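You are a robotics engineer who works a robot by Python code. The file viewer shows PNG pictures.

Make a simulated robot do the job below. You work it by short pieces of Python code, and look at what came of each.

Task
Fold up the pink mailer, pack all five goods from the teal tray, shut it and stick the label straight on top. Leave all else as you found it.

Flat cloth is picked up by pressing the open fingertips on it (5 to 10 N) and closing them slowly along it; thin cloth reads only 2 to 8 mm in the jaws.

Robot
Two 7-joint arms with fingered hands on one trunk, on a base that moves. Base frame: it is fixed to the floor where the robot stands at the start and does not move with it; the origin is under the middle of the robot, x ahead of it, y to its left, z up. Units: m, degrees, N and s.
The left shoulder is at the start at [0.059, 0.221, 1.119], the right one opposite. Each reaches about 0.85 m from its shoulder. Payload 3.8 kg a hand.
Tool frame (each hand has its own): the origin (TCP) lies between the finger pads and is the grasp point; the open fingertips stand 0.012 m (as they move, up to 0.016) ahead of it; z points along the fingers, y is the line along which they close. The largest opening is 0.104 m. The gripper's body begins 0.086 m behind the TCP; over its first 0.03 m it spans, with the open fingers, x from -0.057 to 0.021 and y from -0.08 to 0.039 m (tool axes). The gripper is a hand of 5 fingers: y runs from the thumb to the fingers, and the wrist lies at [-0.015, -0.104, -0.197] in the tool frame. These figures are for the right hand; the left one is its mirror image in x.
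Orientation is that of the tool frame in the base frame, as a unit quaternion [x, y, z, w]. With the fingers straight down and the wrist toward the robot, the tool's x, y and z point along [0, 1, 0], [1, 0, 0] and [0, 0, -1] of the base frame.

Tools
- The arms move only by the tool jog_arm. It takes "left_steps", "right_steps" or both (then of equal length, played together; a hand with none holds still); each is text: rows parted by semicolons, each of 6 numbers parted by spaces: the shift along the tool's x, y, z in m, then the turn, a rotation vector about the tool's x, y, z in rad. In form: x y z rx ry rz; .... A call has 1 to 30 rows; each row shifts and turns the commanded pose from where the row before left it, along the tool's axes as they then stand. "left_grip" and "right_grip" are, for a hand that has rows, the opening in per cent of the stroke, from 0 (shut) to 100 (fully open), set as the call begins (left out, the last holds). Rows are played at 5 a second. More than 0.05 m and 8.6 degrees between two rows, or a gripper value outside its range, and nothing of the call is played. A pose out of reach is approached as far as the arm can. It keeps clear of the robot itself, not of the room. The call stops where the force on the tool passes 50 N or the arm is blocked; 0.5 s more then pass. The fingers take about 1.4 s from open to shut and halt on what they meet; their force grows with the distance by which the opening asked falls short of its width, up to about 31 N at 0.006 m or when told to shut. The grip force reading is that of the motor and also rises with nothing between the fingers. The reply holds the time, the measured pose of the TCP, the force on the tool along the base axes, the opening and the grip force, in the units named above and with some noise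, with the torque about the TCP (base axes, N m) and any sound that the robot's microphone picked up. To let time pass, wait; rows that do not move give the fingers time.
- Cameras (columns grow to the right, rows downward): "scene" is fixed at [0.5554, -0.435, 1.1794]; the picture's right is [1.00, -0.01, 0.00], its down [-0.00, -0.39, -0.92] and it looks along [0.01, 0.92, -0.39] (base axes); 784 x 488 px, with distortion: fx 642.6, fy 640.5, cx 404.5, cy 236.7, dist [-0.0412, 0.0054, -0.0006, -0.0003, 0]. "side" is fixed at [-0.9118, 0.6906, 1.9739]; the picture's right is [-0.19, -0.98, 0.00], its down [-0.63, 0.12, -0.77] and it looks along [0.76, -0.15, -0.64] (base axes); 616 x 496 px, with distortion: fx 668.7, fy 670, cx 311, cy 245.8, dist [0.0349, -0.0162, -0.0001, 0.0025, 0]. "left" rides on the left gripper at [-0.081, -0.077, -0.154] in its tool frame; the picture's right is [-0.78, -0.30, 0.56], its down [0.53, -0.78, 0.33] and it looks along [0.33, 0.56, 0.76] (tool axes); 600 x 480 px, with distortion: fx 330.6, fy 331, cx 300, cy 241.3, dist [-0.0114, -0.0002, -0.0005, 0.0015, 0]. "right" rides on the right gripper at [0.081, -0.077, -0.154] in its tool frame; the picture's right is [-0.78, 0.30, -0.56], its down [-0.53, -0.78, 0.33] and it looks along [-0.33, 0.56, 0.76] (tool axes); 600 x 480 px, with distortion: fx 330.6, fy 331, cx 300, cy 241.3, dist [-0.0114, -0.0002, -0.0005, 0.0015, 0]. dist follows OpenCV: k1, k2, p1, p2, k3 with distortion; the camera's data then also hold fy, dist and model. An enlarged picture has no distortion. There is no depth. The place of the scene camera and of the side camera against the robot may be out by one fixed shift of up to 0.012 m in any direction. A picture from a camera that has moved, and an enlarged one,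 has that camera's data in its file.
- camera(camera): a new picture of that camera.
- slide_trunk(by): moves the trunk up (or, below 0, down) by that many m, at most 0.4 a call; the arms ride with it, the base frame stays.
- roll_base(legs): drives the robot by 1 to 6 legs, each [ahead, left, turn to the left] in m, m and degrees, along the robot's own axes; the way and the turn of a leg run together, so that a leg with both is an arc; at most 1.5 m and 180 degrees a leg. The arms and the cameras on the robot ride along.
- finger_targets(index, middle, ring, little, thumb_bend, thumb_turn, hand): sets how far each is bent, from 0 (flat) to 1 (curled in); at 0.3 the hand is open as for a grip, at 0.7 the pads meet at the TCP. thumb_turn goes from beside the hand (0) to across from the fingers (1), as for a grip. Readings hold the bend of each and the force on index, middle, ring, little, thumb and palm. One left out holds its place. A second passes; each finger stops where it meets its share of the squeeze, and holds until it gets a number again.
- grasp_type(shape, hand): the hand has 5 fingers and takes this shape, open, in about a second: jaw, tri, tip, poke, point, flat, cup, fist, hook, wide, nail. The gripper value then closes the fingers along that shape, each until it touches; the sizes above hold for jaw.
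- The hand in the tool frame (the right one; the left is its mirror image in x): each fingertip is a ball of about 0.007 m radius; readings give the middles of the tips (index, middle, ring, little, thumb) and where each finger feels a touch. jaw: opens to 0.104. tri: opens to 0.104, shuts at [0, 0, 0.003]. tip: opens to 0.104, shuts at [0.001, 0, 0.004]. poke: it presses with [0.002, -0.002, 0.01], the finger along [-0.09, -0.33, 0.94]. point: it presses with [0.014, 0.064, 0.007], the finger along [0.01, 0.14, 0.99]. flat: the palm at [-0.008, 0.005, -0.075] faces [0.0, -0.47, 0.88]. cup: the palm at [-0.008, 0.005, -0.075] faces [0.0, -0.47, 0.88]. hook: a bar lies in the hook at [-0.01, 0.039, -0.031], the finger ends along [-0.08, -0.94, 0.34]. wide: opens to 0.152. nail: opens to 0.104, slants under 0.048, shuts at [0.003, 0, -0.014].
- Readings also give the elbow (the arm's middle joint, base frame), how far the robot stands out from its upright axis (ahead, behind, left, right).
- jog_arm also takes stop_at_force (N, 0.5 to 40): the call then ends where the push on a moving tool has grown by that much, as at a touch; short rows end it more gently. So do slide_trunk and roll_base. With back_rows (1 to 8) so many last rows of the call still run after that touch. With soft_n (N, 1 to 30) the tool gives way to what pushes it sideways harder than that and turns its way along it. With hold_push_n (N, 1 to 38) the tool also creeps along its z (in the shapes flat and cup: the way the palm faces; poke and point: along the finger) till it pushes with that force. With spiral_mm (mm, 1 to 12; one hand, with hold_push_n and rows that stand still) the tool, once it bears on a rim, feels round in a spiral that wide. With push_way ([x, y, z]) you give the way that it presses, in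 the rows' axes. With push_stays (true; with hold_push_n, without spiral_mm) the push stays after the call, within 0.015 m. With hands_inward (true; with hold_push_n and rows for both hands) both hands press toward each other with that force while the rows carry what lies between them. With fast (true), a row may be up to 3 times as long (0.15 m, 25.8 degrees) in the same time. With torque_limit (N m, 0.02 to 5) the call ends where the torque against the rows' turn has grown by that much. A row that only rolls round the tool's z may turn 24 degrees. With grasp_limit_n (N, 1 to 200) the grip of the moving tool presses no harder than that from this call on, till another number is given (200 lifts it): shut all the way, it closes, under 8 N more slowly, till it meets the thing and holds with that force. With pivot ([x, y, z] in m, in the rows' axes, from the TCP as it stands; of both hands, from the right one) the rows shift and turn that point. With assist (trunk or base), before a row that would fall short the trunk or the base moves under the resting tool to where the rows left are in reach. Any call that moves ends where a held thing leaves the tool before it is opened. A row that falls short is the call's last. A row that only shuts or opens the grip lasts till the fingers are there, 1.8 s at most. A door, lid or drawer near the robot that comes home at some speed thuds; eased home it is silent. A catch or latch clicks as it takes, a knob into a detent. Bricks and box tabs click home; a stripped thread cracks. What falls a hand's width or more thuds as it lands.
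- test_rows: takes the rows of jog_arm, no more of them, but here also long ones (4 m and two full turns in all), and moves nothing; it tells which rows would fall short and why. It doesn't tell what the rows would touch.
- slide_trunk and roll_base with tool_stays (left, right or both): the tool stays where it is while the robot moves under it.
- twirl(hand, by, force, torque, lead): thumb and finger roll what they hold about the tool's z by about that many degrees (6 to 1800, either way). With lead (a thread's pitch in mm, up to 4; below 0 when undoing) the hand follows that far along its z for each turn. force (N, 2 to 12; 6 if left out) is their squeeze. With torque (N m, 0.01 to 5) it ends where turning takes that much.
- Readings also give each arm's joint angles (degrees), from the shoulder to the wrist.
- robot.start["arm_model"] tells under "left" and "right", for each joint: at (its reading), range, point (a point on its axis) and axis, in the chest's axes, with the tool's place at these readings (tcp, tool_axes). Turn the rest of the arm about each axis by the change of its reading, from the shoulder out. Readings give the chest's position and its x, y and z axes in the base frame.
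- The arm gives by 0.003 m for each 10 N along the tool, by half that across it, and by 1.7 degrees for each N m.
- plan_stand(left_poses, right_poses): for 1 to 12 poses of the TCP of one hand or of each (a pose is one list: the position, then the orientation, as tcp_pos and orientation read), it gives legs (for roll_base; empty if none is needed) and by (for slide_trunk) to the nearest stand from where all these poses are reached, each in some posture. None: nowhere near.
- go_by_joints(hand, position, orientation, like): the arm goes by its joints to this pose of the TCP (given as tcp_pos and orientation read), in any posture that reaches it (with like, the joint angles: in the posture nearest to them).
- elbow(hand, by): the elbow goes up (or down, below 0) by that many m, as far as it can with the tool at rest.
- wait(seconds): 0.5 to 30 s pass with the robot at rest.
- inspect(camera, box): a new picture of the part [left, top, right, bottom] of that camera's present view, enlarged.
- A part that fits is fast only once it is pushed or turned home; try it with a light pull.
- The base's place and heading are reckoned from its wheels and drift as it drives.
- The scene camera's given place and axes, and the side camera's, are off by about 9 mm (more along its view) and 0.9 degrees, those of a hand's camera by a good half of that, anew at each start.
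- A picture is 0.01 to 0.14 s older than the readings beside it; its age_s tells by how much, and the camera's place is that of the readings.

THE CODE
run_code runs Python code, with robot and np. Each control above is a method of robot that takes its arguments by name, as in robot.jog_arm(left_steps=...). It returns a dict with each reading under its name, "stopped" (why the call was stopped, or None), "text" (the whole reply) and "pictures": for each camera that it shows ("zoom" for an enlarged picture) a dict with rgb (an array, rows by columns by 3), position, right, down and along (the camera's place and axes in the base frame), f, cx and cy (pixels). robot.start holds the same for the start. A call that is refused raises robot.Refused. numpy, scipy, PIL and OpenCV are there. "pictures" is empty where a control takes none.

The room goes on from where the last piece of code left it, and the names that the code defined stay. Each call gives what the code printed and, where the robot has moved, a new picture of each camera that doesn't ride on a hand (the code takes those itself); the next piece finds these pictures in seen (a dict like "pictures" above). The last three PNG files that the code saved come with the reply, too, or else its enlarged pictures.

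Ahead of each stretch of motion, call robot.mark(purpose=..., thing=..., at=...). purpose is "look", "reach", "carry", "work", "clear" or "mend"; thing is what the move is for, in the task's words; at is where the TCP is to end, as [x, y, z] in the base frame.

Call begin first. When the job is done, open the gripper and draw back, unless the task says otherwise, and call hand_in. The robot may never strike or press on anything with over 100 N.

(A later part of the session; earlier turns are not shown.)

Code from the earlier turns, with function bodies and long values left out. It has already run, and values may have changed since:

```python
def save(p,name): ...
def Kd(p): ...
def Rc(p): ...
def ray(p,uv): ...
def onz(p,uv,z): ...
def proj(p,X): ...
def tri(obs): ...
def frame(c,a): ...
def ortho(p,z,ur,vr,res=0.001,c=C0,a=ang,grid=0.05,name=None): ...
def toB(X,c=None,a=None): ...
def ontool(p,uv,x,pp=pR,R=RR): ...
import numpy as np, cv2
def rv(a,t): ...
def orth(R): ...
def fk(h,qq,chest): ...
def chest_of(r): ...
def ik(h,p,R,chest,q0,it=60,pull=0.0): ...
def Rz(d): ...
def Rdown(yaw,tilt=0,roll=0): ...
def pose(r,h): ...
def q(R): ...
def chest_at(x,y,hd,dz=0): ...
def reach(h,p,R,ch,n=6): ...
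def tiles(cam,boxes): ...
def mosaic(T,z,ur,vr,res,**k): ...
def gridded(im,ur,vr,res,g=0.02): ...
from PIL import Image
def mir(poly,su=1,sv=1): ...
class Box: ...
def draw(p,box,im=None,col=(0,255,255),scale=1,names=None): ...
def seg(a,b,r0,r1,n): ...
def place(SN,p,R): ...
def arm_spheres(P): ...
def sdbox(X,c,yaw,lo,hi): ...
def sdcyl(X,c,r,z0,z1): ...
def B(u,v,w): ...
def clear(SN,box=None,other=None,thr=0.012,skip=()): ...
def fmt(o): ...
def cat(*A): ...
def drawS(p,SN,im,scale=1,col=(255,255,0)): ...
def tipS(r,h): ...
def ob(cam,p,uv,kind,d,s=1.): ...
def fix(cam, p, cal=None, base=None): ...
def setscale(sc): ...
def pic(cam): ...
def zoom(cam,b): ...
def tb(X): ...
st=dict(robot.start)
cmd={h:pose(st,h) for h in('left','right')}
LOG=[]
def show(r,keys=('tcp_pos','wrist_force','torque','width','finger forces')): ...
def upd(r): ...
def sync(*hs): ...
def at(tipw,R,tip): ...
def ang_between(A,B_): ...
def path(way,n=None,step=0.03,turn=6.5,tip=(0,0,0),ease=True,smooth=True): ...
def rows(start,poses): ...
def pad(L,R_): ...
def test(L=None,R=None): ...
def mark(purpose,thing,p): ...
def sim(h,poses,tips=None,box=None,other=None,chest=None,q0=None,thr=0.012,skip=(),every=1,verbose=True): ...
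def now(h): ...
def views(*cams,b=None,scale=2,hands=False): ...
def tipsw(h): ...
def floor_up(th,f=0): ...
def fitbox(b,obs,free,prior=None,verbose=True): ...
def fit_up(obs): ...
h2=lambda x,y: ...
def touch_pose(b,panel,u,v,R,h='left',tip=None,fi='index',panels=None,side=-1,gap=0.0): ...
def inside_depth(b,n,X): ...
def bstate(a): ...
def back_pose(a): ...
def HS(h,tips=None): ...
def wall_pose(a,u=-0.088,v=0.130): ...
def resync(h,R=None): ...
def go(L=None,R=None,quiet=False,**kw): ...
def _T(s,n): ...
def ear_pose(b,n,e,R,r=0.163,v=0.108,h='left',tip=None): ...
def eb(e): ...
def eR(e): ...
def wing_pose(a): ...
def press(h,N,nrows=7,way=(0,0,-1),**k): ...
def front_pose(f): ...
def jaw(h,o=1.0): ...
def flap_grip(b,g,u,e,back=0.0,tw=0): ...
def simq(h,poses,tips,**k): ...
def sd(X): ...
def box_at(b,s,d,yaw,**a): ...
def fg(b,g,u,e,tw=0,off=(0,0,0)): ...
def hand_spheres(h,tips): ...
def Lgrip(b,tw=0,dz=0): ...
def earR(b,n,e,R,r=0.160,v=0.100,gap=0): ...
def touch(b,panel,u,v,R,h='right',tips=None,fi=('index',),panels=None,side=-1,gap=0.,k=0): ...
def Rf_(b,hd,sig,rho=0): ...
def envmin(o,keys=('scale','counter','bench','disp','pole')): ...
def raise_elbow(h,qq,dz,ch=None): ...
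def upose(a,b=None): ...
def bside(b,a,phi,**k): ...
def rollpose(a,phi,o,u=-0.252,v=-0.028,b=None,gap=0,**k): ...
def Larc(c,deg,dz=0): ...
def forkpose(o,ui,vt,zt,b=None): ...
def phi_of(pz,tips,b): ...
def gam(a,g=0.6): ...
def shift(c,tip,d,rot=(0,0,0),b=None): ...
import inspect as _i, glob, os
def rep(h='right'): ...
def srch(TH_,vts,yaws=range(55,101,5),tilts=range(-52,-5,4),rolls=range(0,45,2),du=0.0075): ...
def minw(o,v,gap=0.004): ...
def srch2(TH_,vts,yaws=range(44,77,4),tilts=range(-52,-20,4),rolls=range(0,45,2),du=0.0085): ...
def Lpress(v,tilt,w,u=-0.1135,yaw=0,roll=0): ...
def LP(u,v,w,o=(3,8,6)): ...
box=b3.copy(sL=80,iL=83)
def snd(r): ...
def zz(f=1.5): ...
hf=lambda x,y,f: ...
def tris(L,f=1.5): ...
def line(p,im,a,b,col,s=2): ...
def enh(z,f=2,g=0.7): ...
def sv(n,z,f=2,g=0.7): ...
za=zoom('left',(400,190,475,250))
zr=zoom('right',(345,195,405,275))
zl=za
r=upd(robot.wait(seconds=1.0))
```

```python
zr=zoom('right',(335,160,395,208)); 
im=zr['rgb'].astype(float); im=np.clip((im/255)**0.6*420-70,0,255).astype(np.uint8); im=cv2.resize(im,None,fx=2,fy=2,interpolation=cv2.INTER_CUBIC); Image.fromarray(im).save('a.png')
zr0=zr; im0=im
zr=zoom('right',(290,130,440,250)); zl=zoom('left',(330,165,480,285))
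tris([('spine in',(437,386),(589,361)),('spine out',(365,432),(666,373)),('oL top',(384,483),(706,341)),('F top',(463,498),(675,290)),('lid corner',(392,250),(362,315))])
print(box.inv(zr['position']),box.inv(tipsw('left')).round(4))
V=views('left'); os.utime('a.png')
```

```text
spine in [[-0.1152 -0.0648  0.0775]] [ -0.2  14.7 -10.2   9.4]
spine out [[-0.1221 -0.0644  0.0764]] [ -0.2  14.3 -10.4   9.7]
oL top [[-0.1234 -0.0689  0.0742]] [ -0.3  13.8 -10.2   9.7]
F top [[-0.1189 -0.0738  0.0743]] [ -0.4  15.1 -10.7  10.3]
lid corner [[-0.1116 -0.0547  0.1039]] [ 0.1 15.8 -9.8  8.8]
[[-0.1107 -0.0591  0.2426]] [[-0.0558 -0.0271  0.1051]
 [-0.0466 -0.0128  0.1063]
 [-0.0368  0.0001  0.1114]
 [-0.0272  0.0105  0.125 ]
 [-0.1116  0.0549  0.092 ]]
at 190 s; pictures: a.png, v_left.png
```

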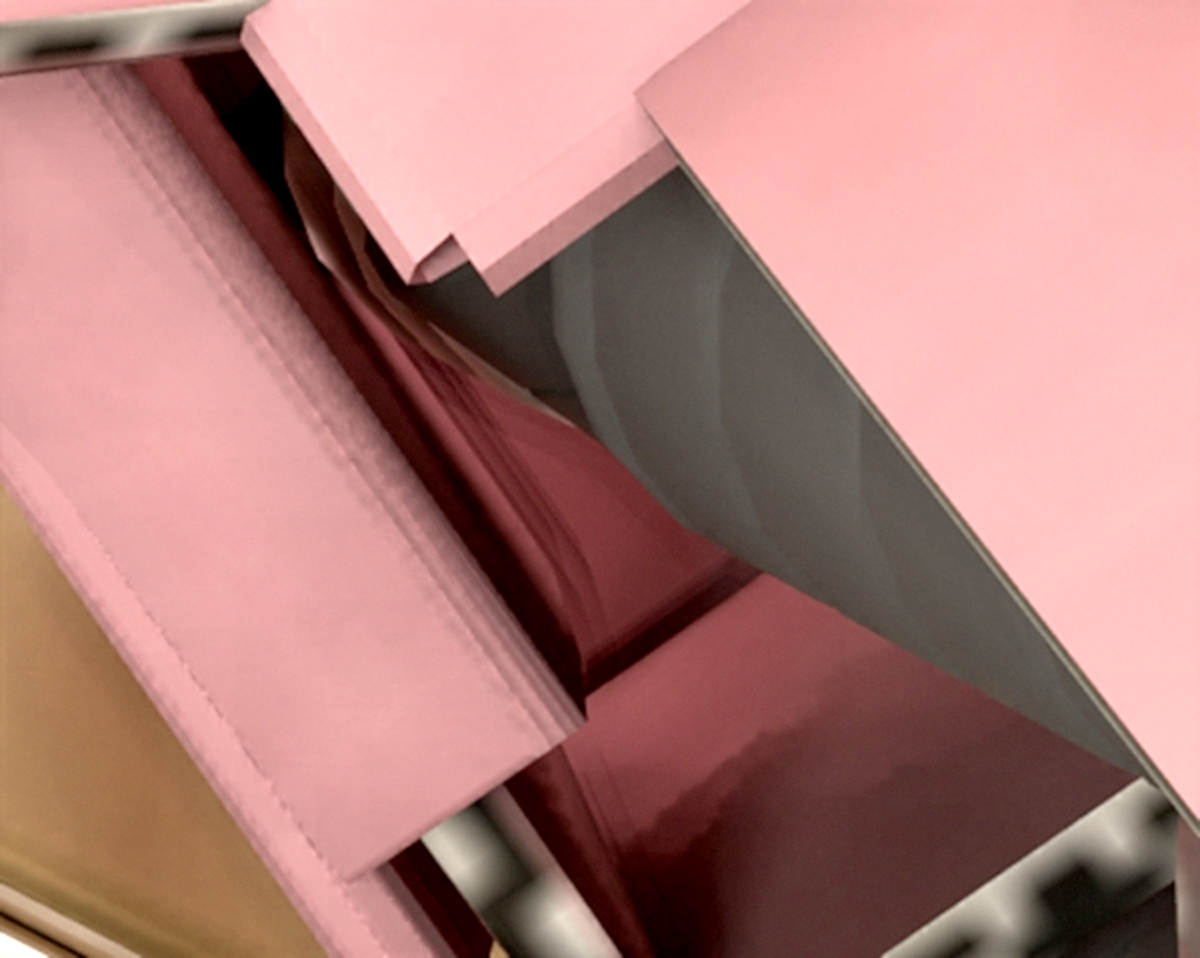

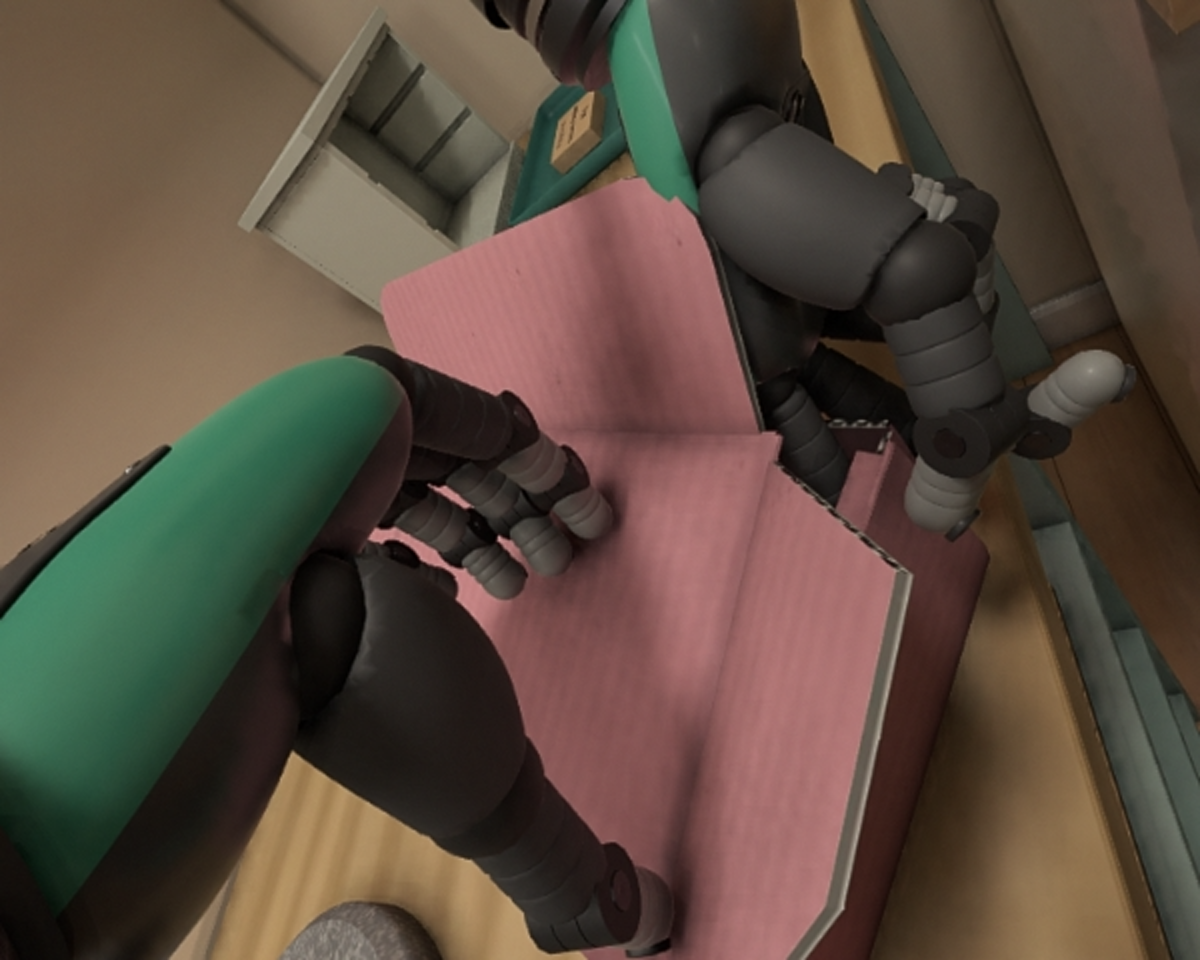

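```python
box.c=box.P(-0.0035,0.0035,0)
TLi=np.array(st['left_fingertips'][0]); TLt=np.array(st['left_fingertips'][4])
def axL(c):
    d=box.R.T@c[1]@(TLt-TLi); a=np.cross([0,0,1],d); return a/np.linalg.norm(a)
c0=cmd['left']
c1=shift(c0,TLi,(0.001,-0.002,-0.002),-axL(c0)*6.0)
c2=shift(c1,TLi,(0.001,-0.003,-0.001),(0,0,10))
c3=shift(c2,TLi,(0.0,0.0,0.0),axL(c2)*5.0)
for c in(c0,c1,c2,c3): print(box.inv(c[0]+c[1]@TLi).round(4),box.inv(c[0]+c[1]@TLt).round(4))
print(box.inv(tipsw('left'))[[0,4]])
pl=path([c0,c1,c2,c3],n=10,tip=TLi)
_=simq('left',pl,st['left_fingertips'],other=now('right'),thr=0.02,every=3)
```

```text
[[-0.0492 -0.0287  0.099 ]] [[-0.106   0.0525  0.0845]]
[[-0.0482 -0.0307  0.097 ]] [[-0.1055  0.0513  0.093 ]]
[[-0.0472 -0.0337  0.096 ]] [[-0.1179  0.0371  0.092 ]]
[[-0.0472 -0.0337  0.096 ]] [[-0.1174  0.0366  0.0833]]
[[-0.0523 -0.0306  0.1051]
 [-0.1081  0.0514  0.092 ]]
   9   ('q', [80.0, 88.0, -77.0, 133.0, 49.0, -47.0, 44.0], 'elb', [-0.36, 0.35, 0.29])
at 190 s; pictures: none, as the robot has not moved
```

```python
c1=shift(c0,TLi,(0.0,-0.001,-0.002),-axL(c0)*7.0)
c2=shift(c1,TLi,(-0.001,-0.002,-0.001),(0,0,9)); c2=shift(c2,TLi,(0,0,0),-axL(c2)*2.0)
c3=shift(c2,TLi,(0.0,0.0,0.0),axL(c2)*8.0)
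pl=path([c0,c1,c2,c3],n=12,tip=TLi)+[c3]*3
mark('work','pink mailer: press the top of the left wall down',c3[0])
r=go(L=pl,quiet=True); print(r['stopped']); snd(r); print(st['right_bend'],st['right_fingertips'][:2],st['right_touch']); rep(); print(st['left_finger forces'],box.inv(tipsw('left'))[[0,4]]); zz()
print([ (k,v) for k,v in r.items() if k not in robot.start and k!='pictures'])
V=views('left')
```

```text
stopped in row 6 (left hand): the held thing left the tool; the commanded pose is now the measured one
[0.03, 0.54, 1.0, 1.0, 0.9, 0.8] [[0.0128, 0.092, -0.0192], [-0.0094, 0.0281, 0.0051]] [[0.014, 0.0892, -0.0147], [-0.0013, 0.0539, -0.0342], None, None, [0.0164, -0.0148, -0.0958]]
right tip [-0.1058 -0.0466  0.0176] F box [ 4.5 -7.8 -1.6] ff [5.1, 2.8, 0.1, 0.1, 0.4, 2.7] touch [0.014, 0.0892, -0.0147] Ltq [-0.06, -0.09, 0.01] LF [-0.9  2.6  4.2] snd []
[4.4, 0.0, 0.0, 0.0, 0.1, 0.0] [[-0.0508 -0.0294  0.1018]
 [-0.1111  0.045   0.0957]]
[('left_touch', [[-0.0086, 0.0325, 0.0127], None, None, None, None]), ('right_touch', [[0.014, 0.0892, -0.0147], [-0.0013, 0.0539, -0.0342], None, None, [0.0164, -0.0148, -0.0958]]), ("left joints allow a turn about the tool's z of", [190.0, -140.0]), ('stopped in row 6 (left hand)', 'the held thing left the tool; the commanded pose is now the measured one')]
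at 192 s; pictures: scene, side, zr.png, zl.png, v_left.png
```

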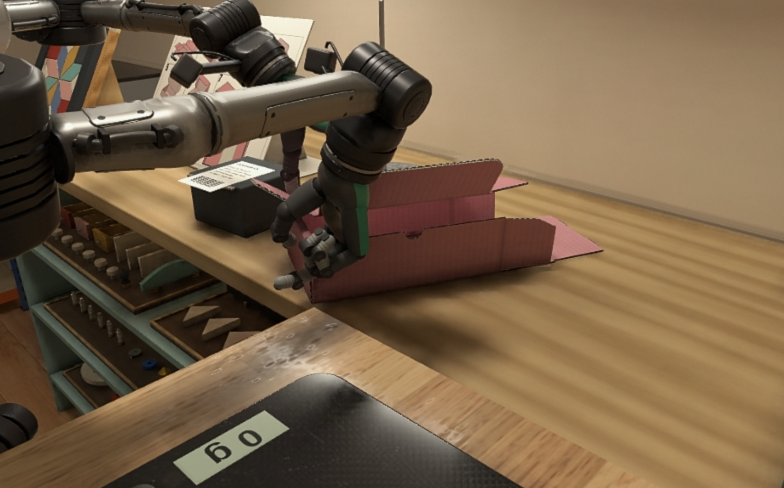

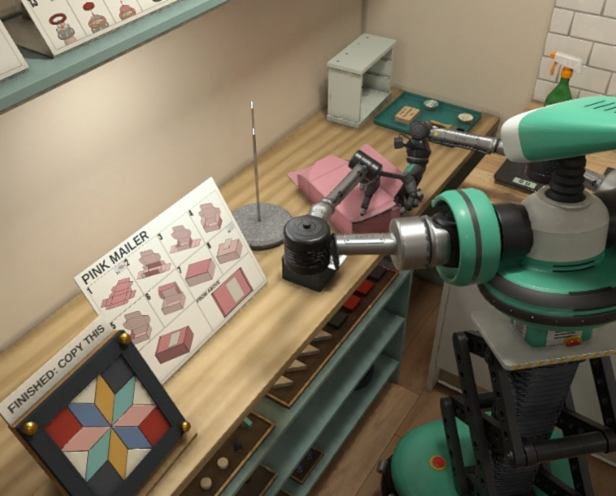

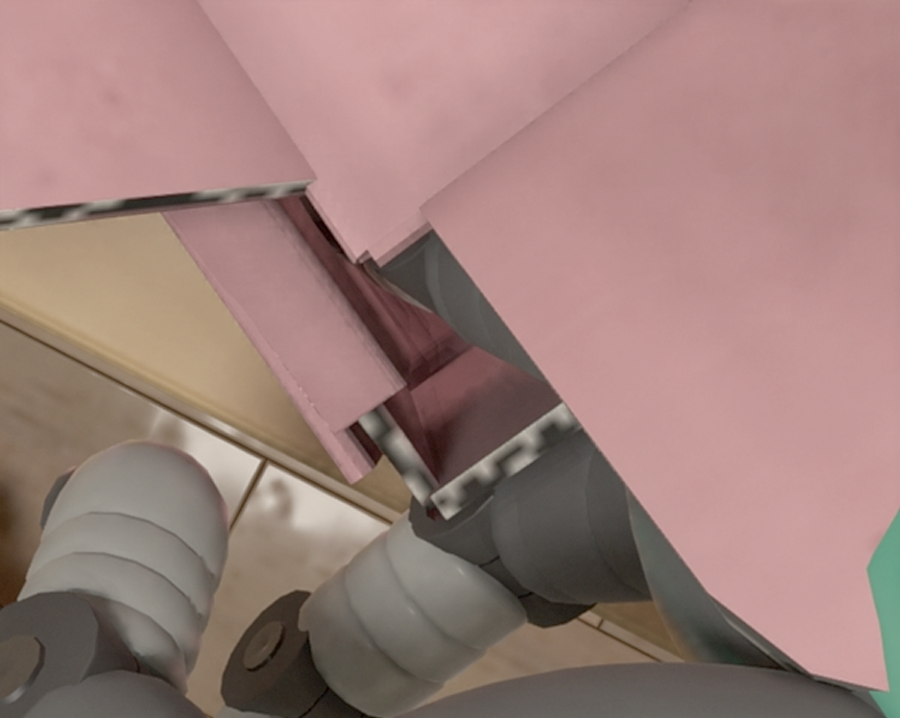

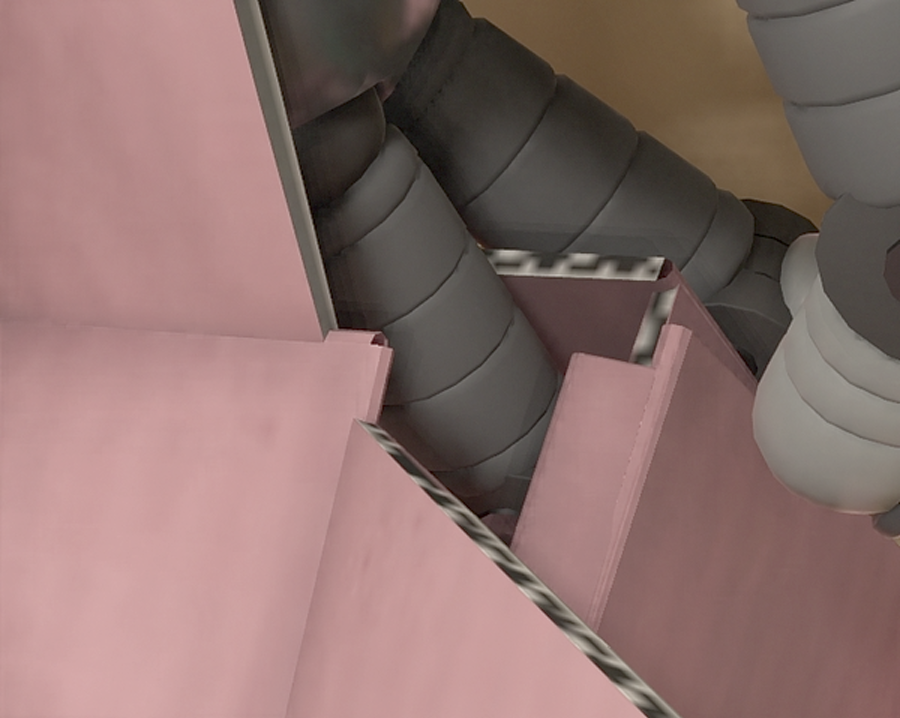

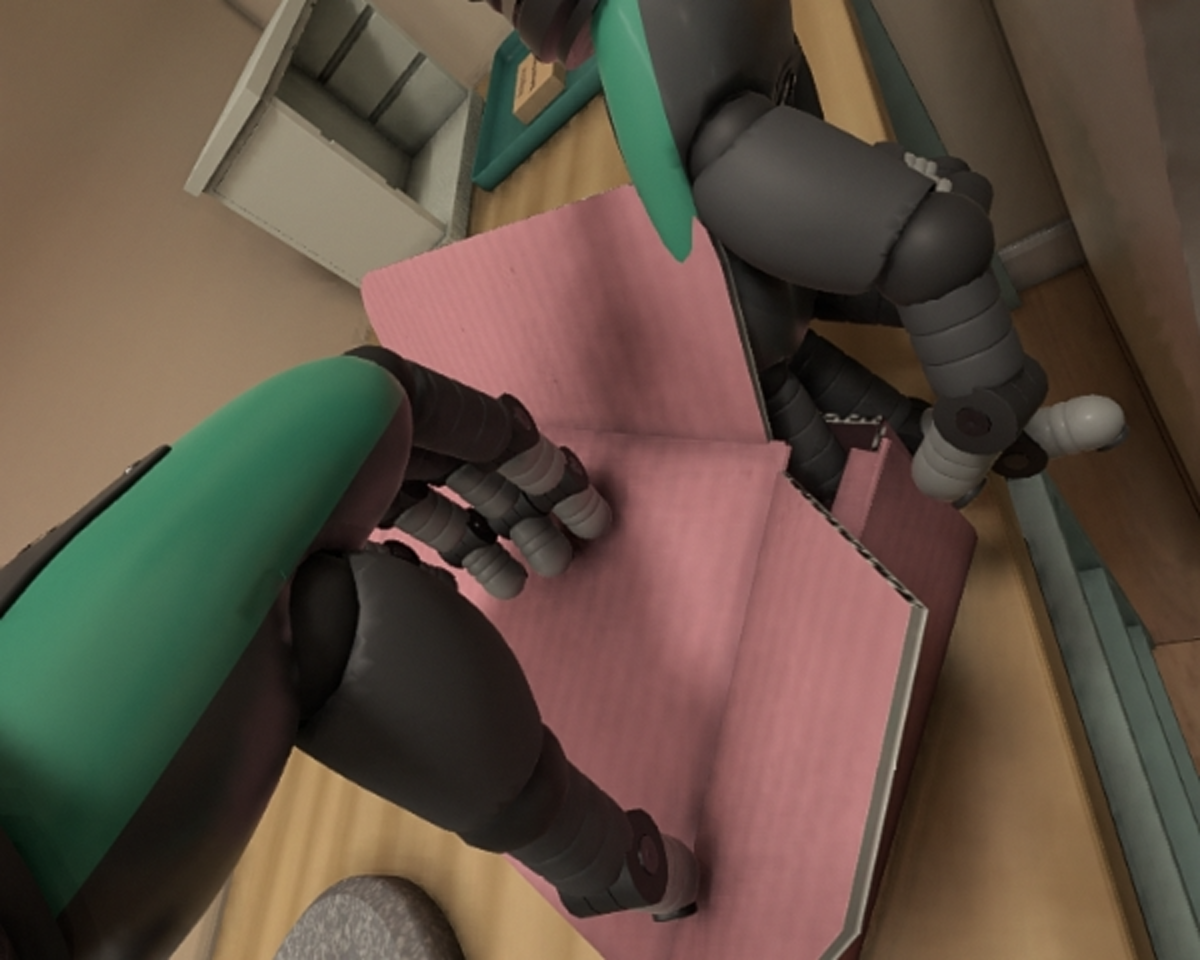

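```python
print(st['right_wrist_force'],st['right_torque'],'R err',(pose(st,'right')[0]-cmd['right'][0])*1000,ang_between(pose(st,'right')[1],cmd['right'][1]))
print(LOG[-2]['right_tcp_pos'],LOG[-1]['right_tcp_pos'])
zr=zoom('right',(290,130,440,250)); zl=zoom('left',(330,165,480,285))
tris([('spine in',(405,388),(575,353)),('spine out',(333,433),(655,368)),('oL top',(353,484),(693,331)),('F top',(433,497),(657,279)),('lid corner',(360,262),(388,348))])
print(box.inv(tipsw('left'))[[0,4]],box.inv(tipsw('right'))[[0,1,4]])
test(R=[cmd['right']])
sv('a.png',zoom('side',(330,195,400,252)))
```

```text
[0.8, -2.6, -1.1] [0.28, -0.11, -0.35] R err [ 2.7197 -0.2555 -0.4466] 1.8775715705333107
[0.4264, 0.1492, 0.893] [0.4276, 0.1495, 0.8925]
spine in [[-0.1146 -0.0663  0.0782]] [-0.  -1.1  0.8 -0.8]
spine out [[-0.1214 -0.0658  0.077 ]] [-0.  -0.7  0.5 -0.5]
oL top [[-0.1228 -0.0702  0.0751]] [-0.  -0.6  0.4 -0.4]
F top [[-0.1181 -0.0751  0.075 ]] [-0.  -0.2  0.2 -0.2]
lid corner [[-0.1111 -0.0569  0.0997]] [-0.2 -3.2  2.  -1.9]
[[-0.0508 -0.0294  0.1018]
 [-0.1111  0.045   0.0957]] [[-0.1058 -0.0466  0.0176]
 [-0.1552 -0.0932  0.0414]
 [-0.1371 -0.0652  0.0753]]
every row is in reach
right fingertips at the last pose, as now bent (base frame): [[0.466, 0.219, 0.842], [0.437, 0.158, 0.866], [0.485, 0.141, 0.927], [0.493, 0.133, 0.926], [0.443, 0.191, 0.899]]
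at 192 s; pictures: scene, side, a.png
```

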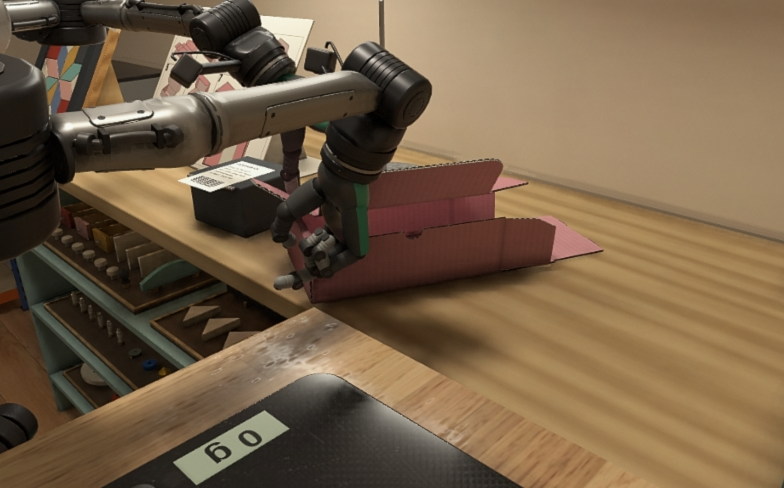

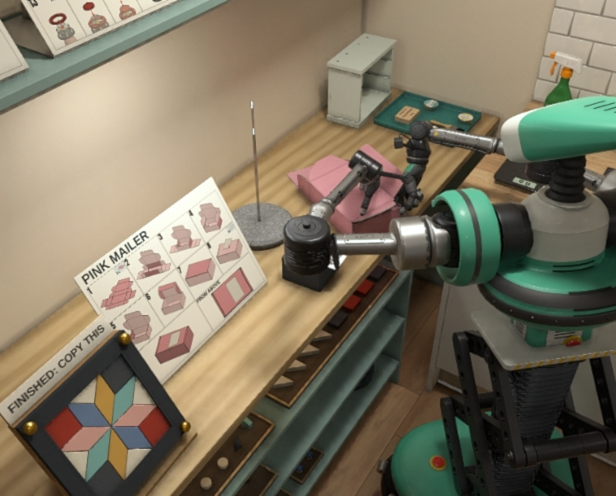

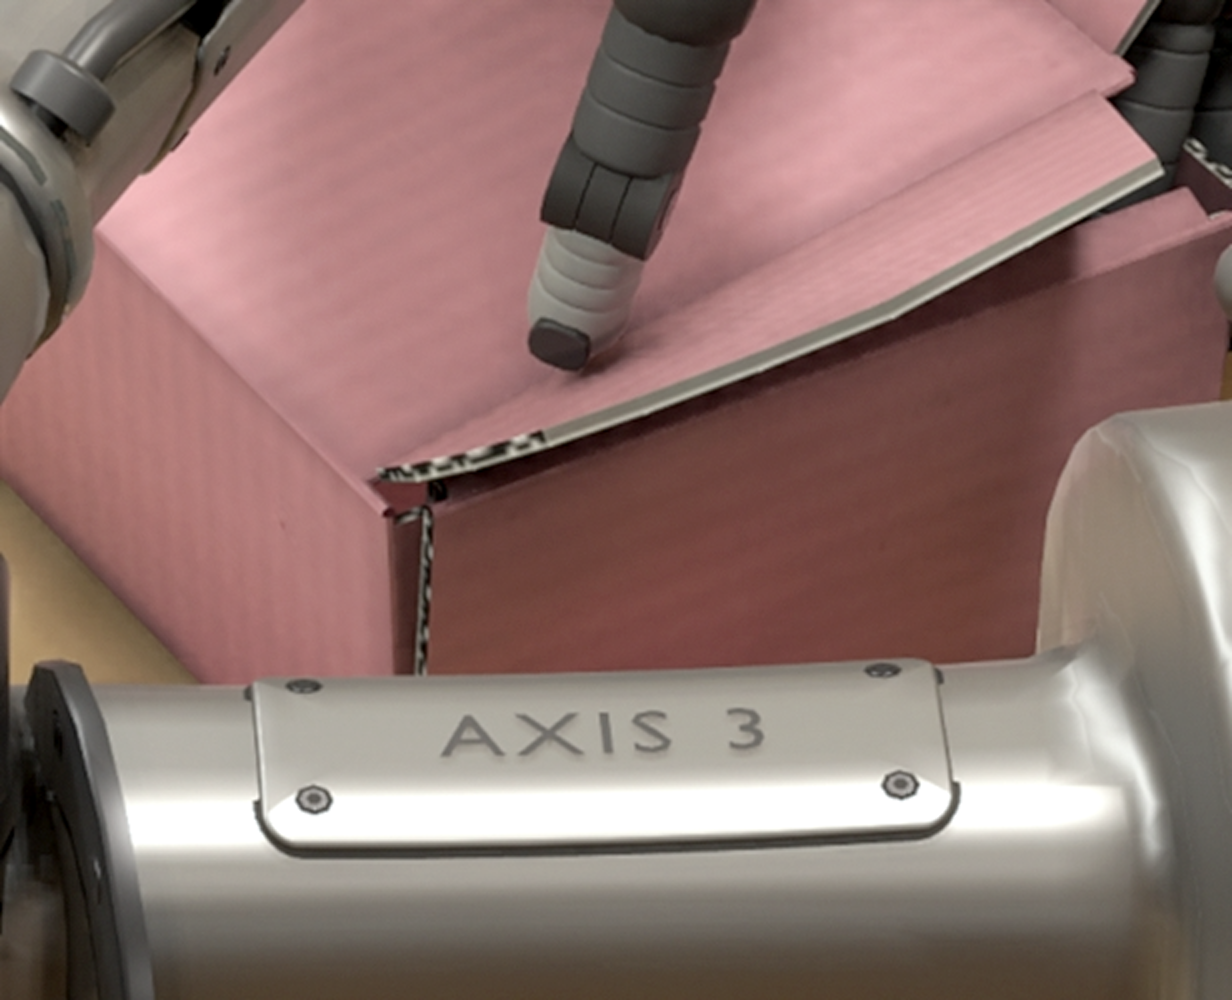

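```python
print(cmd['right'][0]+cmd['right'][1]@np.array(st['right_fingertips'][0]), tipsw('right')[0])
box.c=box.P(-0.003,0.002,0)
TLi=np.array(st['left_fingertips'][0]); TLt=np.array(st['left_fingertips'][4]); c0=cmd['left']
c2=shift(c0,TLi,(0.0,0.0,-0.002),(0,0,8)); c2=shift(c2,TLi,(0,0,0),-axL(c2)*3.0)
c3=shift(c2,TLi,(0.001,0.0,-0.002),axL(c2)*9.5)
for c in(c0,c2,c3): print(box.inv(c[0]+c[1]@TLi).round(4),box.inv(c[0]+c[1]@TLt).round(4))
pl=path([c0,c2],n=3,tip=TLi)+path([c2,c3],n=7,tip=TLi)+[c3]*3
_=simq('left',pl,st['left_fingertips'],other=now('right'),thr=0.02,every=3)
r=go(L=pl,quiet=True); print(r['stopped']); snd(r); print(st['right_bend'],st['right_fingertips'][:2],st['right_touch']); rep(); print(st['left_finger forces'],box.inv(tipsw('left'))[[0,4]]); zz()
print([ (k,v) for k,v in r.items() if k not in robot.start and k!='pictures'])
V=views('left')
```

```text
[0.464  0.2189 0.8411] [0.4691 0.2182 0.8419]
[[-0.0476 -0.0318  0.1005]] [[-0.1078  0.0426  0.0945]]
[[-0.0476 -0.0318  0.0985]] [[-0.1177  0.0336  0.0975]]
[[-0.0466 -0.0318  0.0965]] [[-0.1157  0.0326  0.0797]]
   12   ('q', [80.0, 90.0, -77.0, 134.0, 48.0, -44.0, 42.0], 'elb', [-0.36, 0.36, 0.29])
None
[0.03, 0.54, 1.0, 1.0, 1.0, 0.85] [[0.0128, 0.092, -0.0192], [-0.0096, 0.0288, 0.0036]] [[0.014, 0.0902, -0.016], [-0.0027, 0.0558, -0.0348], None, None, [0.0185, 0.0383, -0.0388]]
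right tip [-0.1031 -0.0485  0.0182] F box [ 0.7 -1.8 -0.3] ff [8.1, 5.4, 0.1, 0.1, 3.9, 2.6] touch [0.014, 0.0902, -0.016] Ltq [0.61, 0.75, -0.19] LF [ 3.1  0.1 16. ] snd []
[0.8, 0.1, 0.0, 0.0, 14.9, 0.0] [[-0.0453 -0.0357  0.1043]
 [-0.1012  0.0377  0.0906]]
[('left_mean force', [2.78, 2.27, 16.92]), ('left_touch', [[-0.0107, 0.0328, 0.0124], None, None, None, [0.0155, -0.0652, 0.0048]]), ('right_mean force', [1.3, -1.49, -0.3]), ('right_touch', [[0.014, 0.0902, -0.016], [-0.0027, 0.0558, -0.0348], None, None, [0.0185, 0.0383, -0.0388]]), ("left joints allow a turn about the tool's z of", [210.0, -120.0])]
at 195 s; pictures: scene, side, zr.png, zl.png, v_left.png
```

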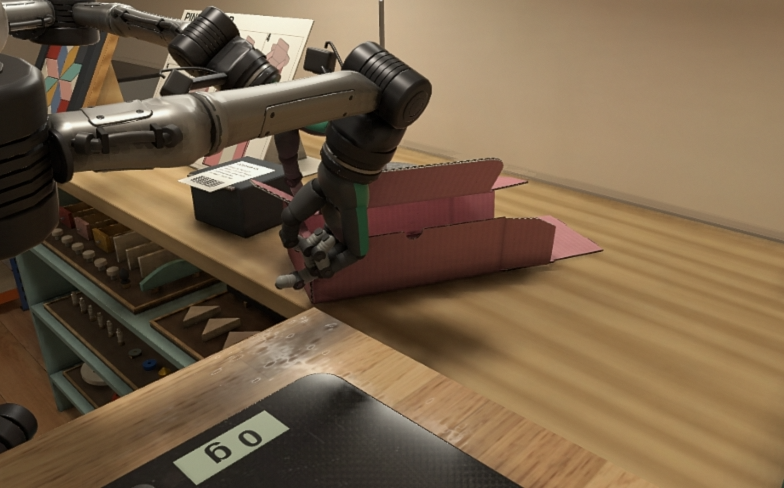

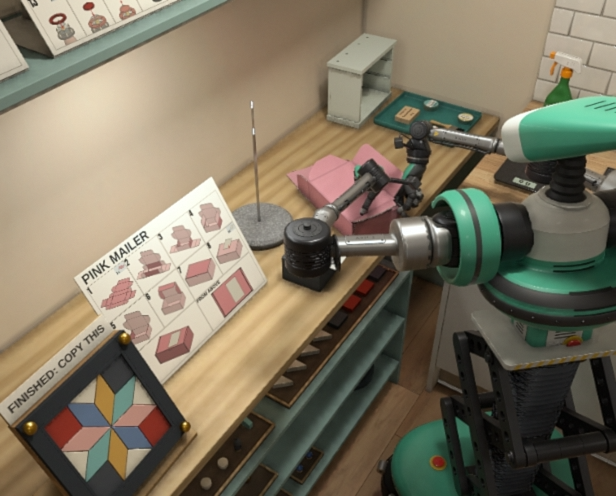

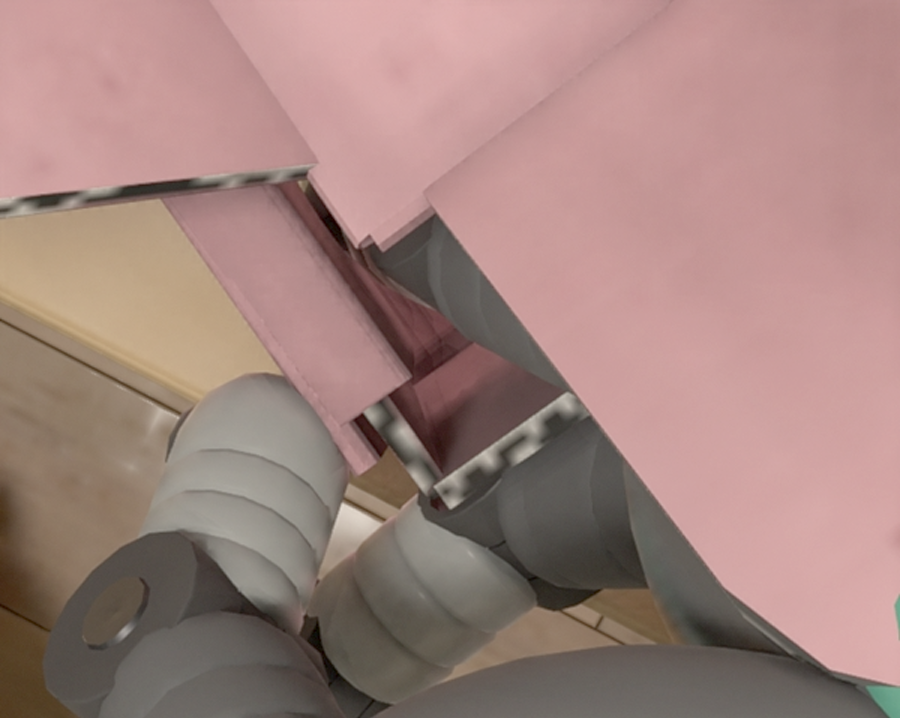

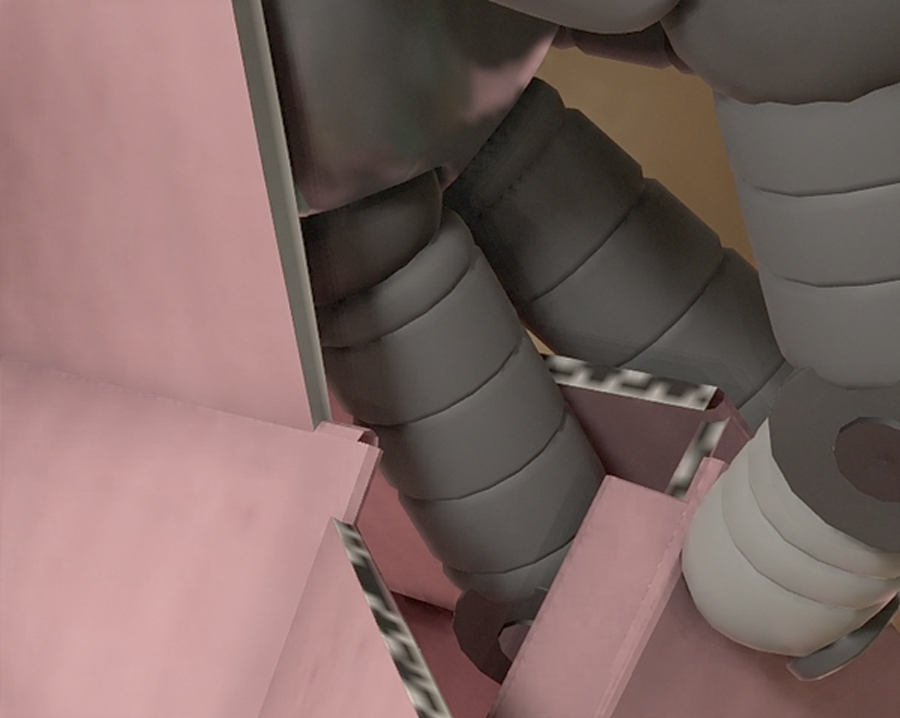

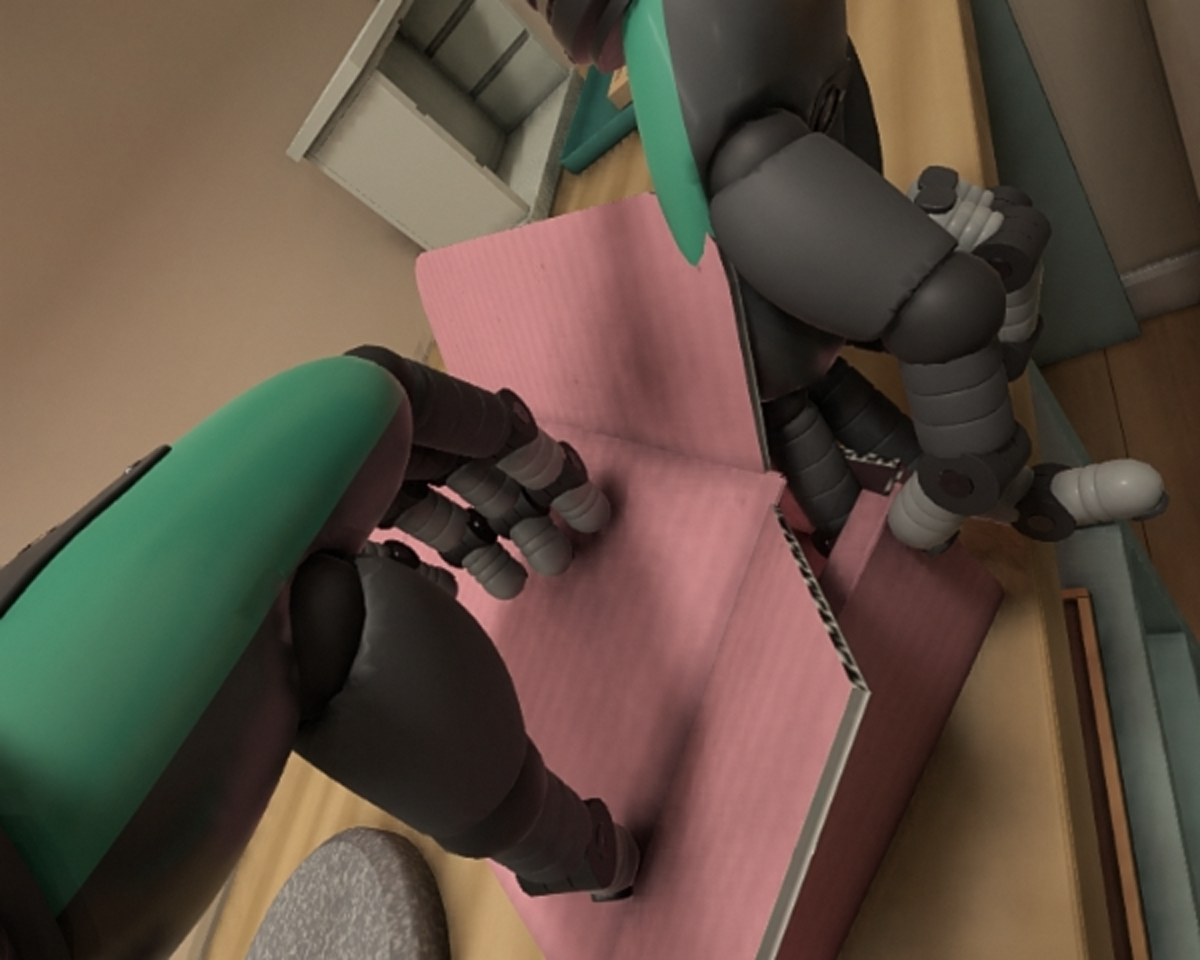

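```python
zr=zoom('right',(318,155,378,203)); 
im=zr['rgb'].astype(float); im=np.clip((im/255)**0.6*380-60,0,255).astype(np.uint8); im=cv2.resize(im,None,fx=2,fy=2,interpolation=cv2.INTER_CUBIC); Image.fromarray(im).save('a.png'); zr0=zr
zl=zoom('left',(380,225,455,305)); sv('b.png',zl,2,0.55)
zr=zoom('right',(290,130,440,250)); zl=zoom('left',(330,165,480,285))
tris([('spine in',(411,377),(609,476)),('spine out',(339,423),(686,502)),('F top',(436,487),(706,411)),('lid corner',(360,247),(380,450))])
print(box.inv(zr['position']))
os.utime('a.png');os.utime('b.png')
```

```text
spine in [[-0.1113 -0.0689  0.0764]] [ 1.   5.  -3.6  3.5]
spine out [[-0.1183 -0.0685  0.0755]] [ 0.9  4.9 -3.8  3.7]
F top [[-0.115  -0.0775  0.0733]] [ 0.7  4.2 -3.1  3.1]
lid corner [[-0.1082 -0.0591  0.0998]] [ 0.8  3.7 -2.4  2.3]
[[-0.1066 -0.067   0.2421]]
at 195 s; pictures: a.png, b.png
```

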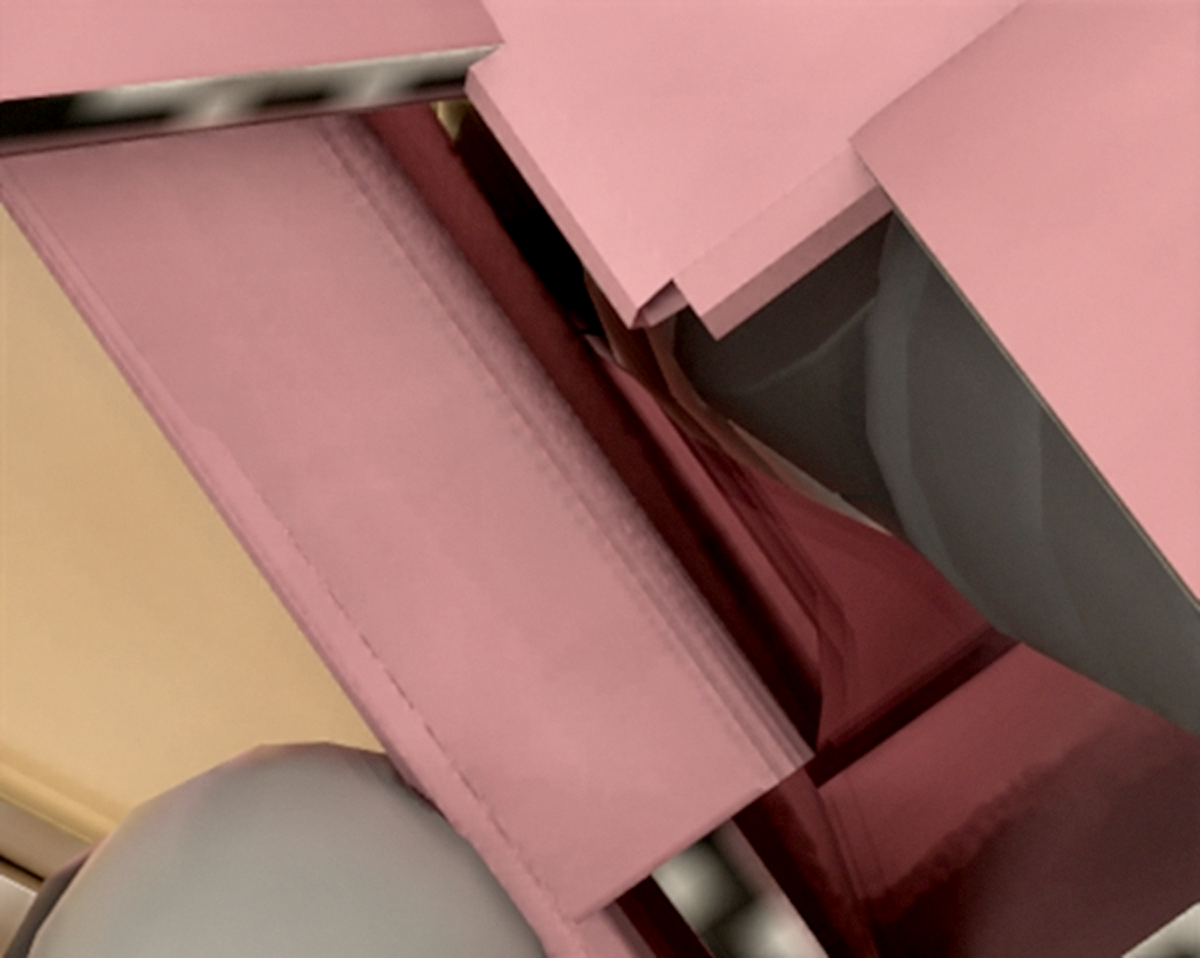

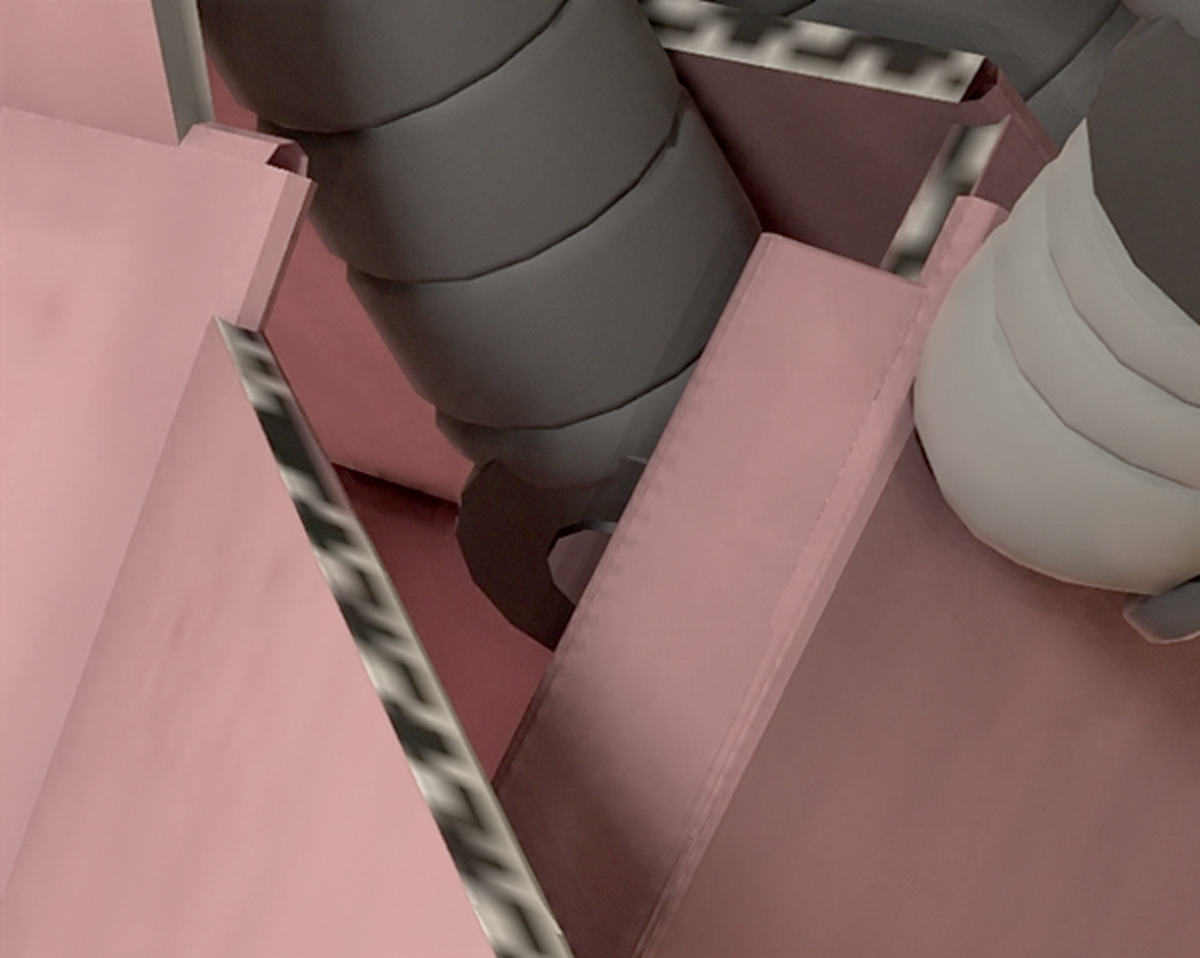

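```python
seenk=set()
for l in LOG:
    for ln in l['text'].split('\n'):
        k=ln.split(':')[0]
        if k not in seenk: seenk.add(k); print(l['t'],ln[:150])
print(robot.camera(camera='scene')['text'])
```

```text
1.3 t: 1.3
1.3 left_tcp_pos: [0.4289, 0.4137, 1.0325]
1.3 left_orientation: [0.708, 0.707, 0.0, 0.0]
1.3 left_wrist_force: [-0.2, 0.5, 0.6]
1.3 left_mean force: [0.05, 0.16, 0.17]
1.3 left_torque: [0.0, -0.01, 0.02]
1.3 left_width: 0.1039
1.3 left_grip_force: 0.0
1.3 left_shape: jaw
1.3 left_bend: [0.3, 0.3, 0.3, 0.3, 0.3, 0.97]
1.3 left_finger forces: [0.1, 0.1, 0.0, 0.0, 0.1, 0.0]
1.3 left_fingertips: [[-0.0062, 0.0579, 0.0025], [0.0106, 0.0593, 0.0037], [0.0289, 0.0602, 0.0], [0.0428, 0.0571, -0.0193], [-0.0002, -0.0591, 0.0018]]
1.3 left_joint angles: [19.5, 58.6, 30.4, 121.8, 65.8, -103.4, 13.4]
1.3 left_elbow: [0.1083, 0.4759, 0.9851]
1.3 right_tcp_pos: [0.517, -0.0092, 1.013]
1.3 right_orientation: [0.708, 0.707, -0.001, 0.0]
1.3 right_wrist_force: [0.8, -0.2, -0.2]
1.3 right_mean force: [0.03, -0.07, 0.1]
1.3 right_torque: [-0.03, -0.01, 0.02]
1.3 right_width: 0.1363
1.3 right_grip_force: 0.1
1.3 right_shape: fingers
1.3 right_bend: [0.16, 0.04, 0.0, 0.1, 0.24, 0.62]
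1.3 right_finger forces: [0.1, 0.0, 0.0, 0.0, 0.1, 0.1]
1.3 right_fingertips: [[0.0098, 0.0769, -0.0056], [-0.0105, 0.1009, -0.0157], [-0.0324, 0.098, -0.0241], [-0.0516, 0.07, -0.0292], [0.0578, -0.0674, -0.01
1.3 right_joint angles: [96.6, 27.0, -71.5, 107.8, -124.4, 98.2, -107.7]
1.3 right_elbow: [0.332, -0.3272, 1.1122]
1.3 trunk travel left (down, up): [-0.2, 0.256]
1.3 robot x, y, heading: [-0.0022, -0.002, -0.1]
1.3 stands out: [0.628, 0.383, 0.55, 0.394]
1.3 chest position: [0.021, 0.0007, 1.1258]
1.3 chest axes: [[0.9851, 0.0, -0.1721], [0.0, 1.0, -0.0001], [0.1721, 0.0001, 0.9851]]
5.2 left joints allow a turn about the tool's z of: [10.0, -130.0]
5.2 right joints allow a turn about the tool's z of: [320.0, -20.0]
6.8 left_still pressing with: 13
6.8 left_touch: [-, [0.0081, 0.0608, 0.0107], -, -, [-0.0004, -0.06, 0.0083]]
9.3 right_touch: [[0.0132, 0.0958, -0.038], -, -, -, -]
27.4 right_still pressing with: 15
95.1 stopped in row 7 (left hand): the held thing left the tool; the commanded pose is now the measured one
138.2 stopped in row 2 (right hand): the held thing left the tool; the commanded pose is now the measured one
191.7 stopped in row 6 (left hand): the held thing left the tool; the commanded pose is now the measured one
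taken
at 195 s; pictures: none, as the robot has not moved
```

```python
c0=cmd['left']
c3=shift(c0,TLi,(-0.021,0.008,-0.006),-axL(c0)*2.5)
print(box.inv(c3[0]+c3[1]@TLi).round(4),box.inv(c3[0]+c3[1]@TLt).round(4))
pl=path([c0,c3],n=8,tip=TLi)+[c3]*3
_=simq('left',pl,st['left_fingertips'],other=now('right'),thr=0.02,every=3)
r=go(L=pl,quiet=True); print(r['stopped']); snd(r); print(st['right_bend'],st['right_fingertips'][:2],st['right_touch']); rep(); print(st['left_finger forces'],box.inv(tipsw('left'))[[0,4]]); zz()
print([ (k,v) for k,v in r.items() if k not in robot.start and k!='pictures'])
V=views('left')
```

```text
[[-0.0676 -0.0238  0.0905]] [[-0.1371  0.0411  0.0778]]
   10   ('q', [79.0, 93.0, -77.0, 137.0, 50.0, -45.0, 42.0], 'elb', [-0.37, 0.36, 0.3])
stopped in row 3 (left hand): the held thing left the tool; the commanded pose is now the measured one
[0.03, 0.54, 1.0, 1.0, 1.0, 0.86] [[0.0128, 0.092, -0.0192], [-0.0096, 0.0288, 0.0036]] [[0.0139, 0.0887, -0.0149], [-0.0024, 0.0569, -0.0345], None, None, [0.0178, 0.0377, -0.0379]]
right tip [-0.1021 -0.0481  0.0185] F box [ 0.7 -1.8 -0.3] ff [7.8, 5.7, 0.1, 0.0, 3.4, 2.2] touch [0.0139, 0.0887, -0.0149] Ltq [0.18, 0.25, -0.15] LF [1.9 1.8 8.1] snd []
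[1.7, 0.1, 0.0, 0.0, 6.2, 0.0] [[-0.0489 -0.0307  0.1057]
 [-0.1049  0.039   0.0919]]
[('left_touch', [[-0.0105, 0.0325, 0.0124], None, None, None, [0.0112, -0.0632, 0.0068]]), ('right_touch', [[0.0139, 0.0887, -0.0149], [-0.0024, 0.0569, -0.0345], None, None, [0.0178, 0.0377, -0.0379]]), ("left joints allow a turn about the tool's z of", [210.0, -130.0]), ('stopped in row 3 (left hand)', 'the held thing left the tool; the commanded pose is now the measured one')]
at 196 s; pictures: scene, side, zr.png, zl.png, v_left.png
```

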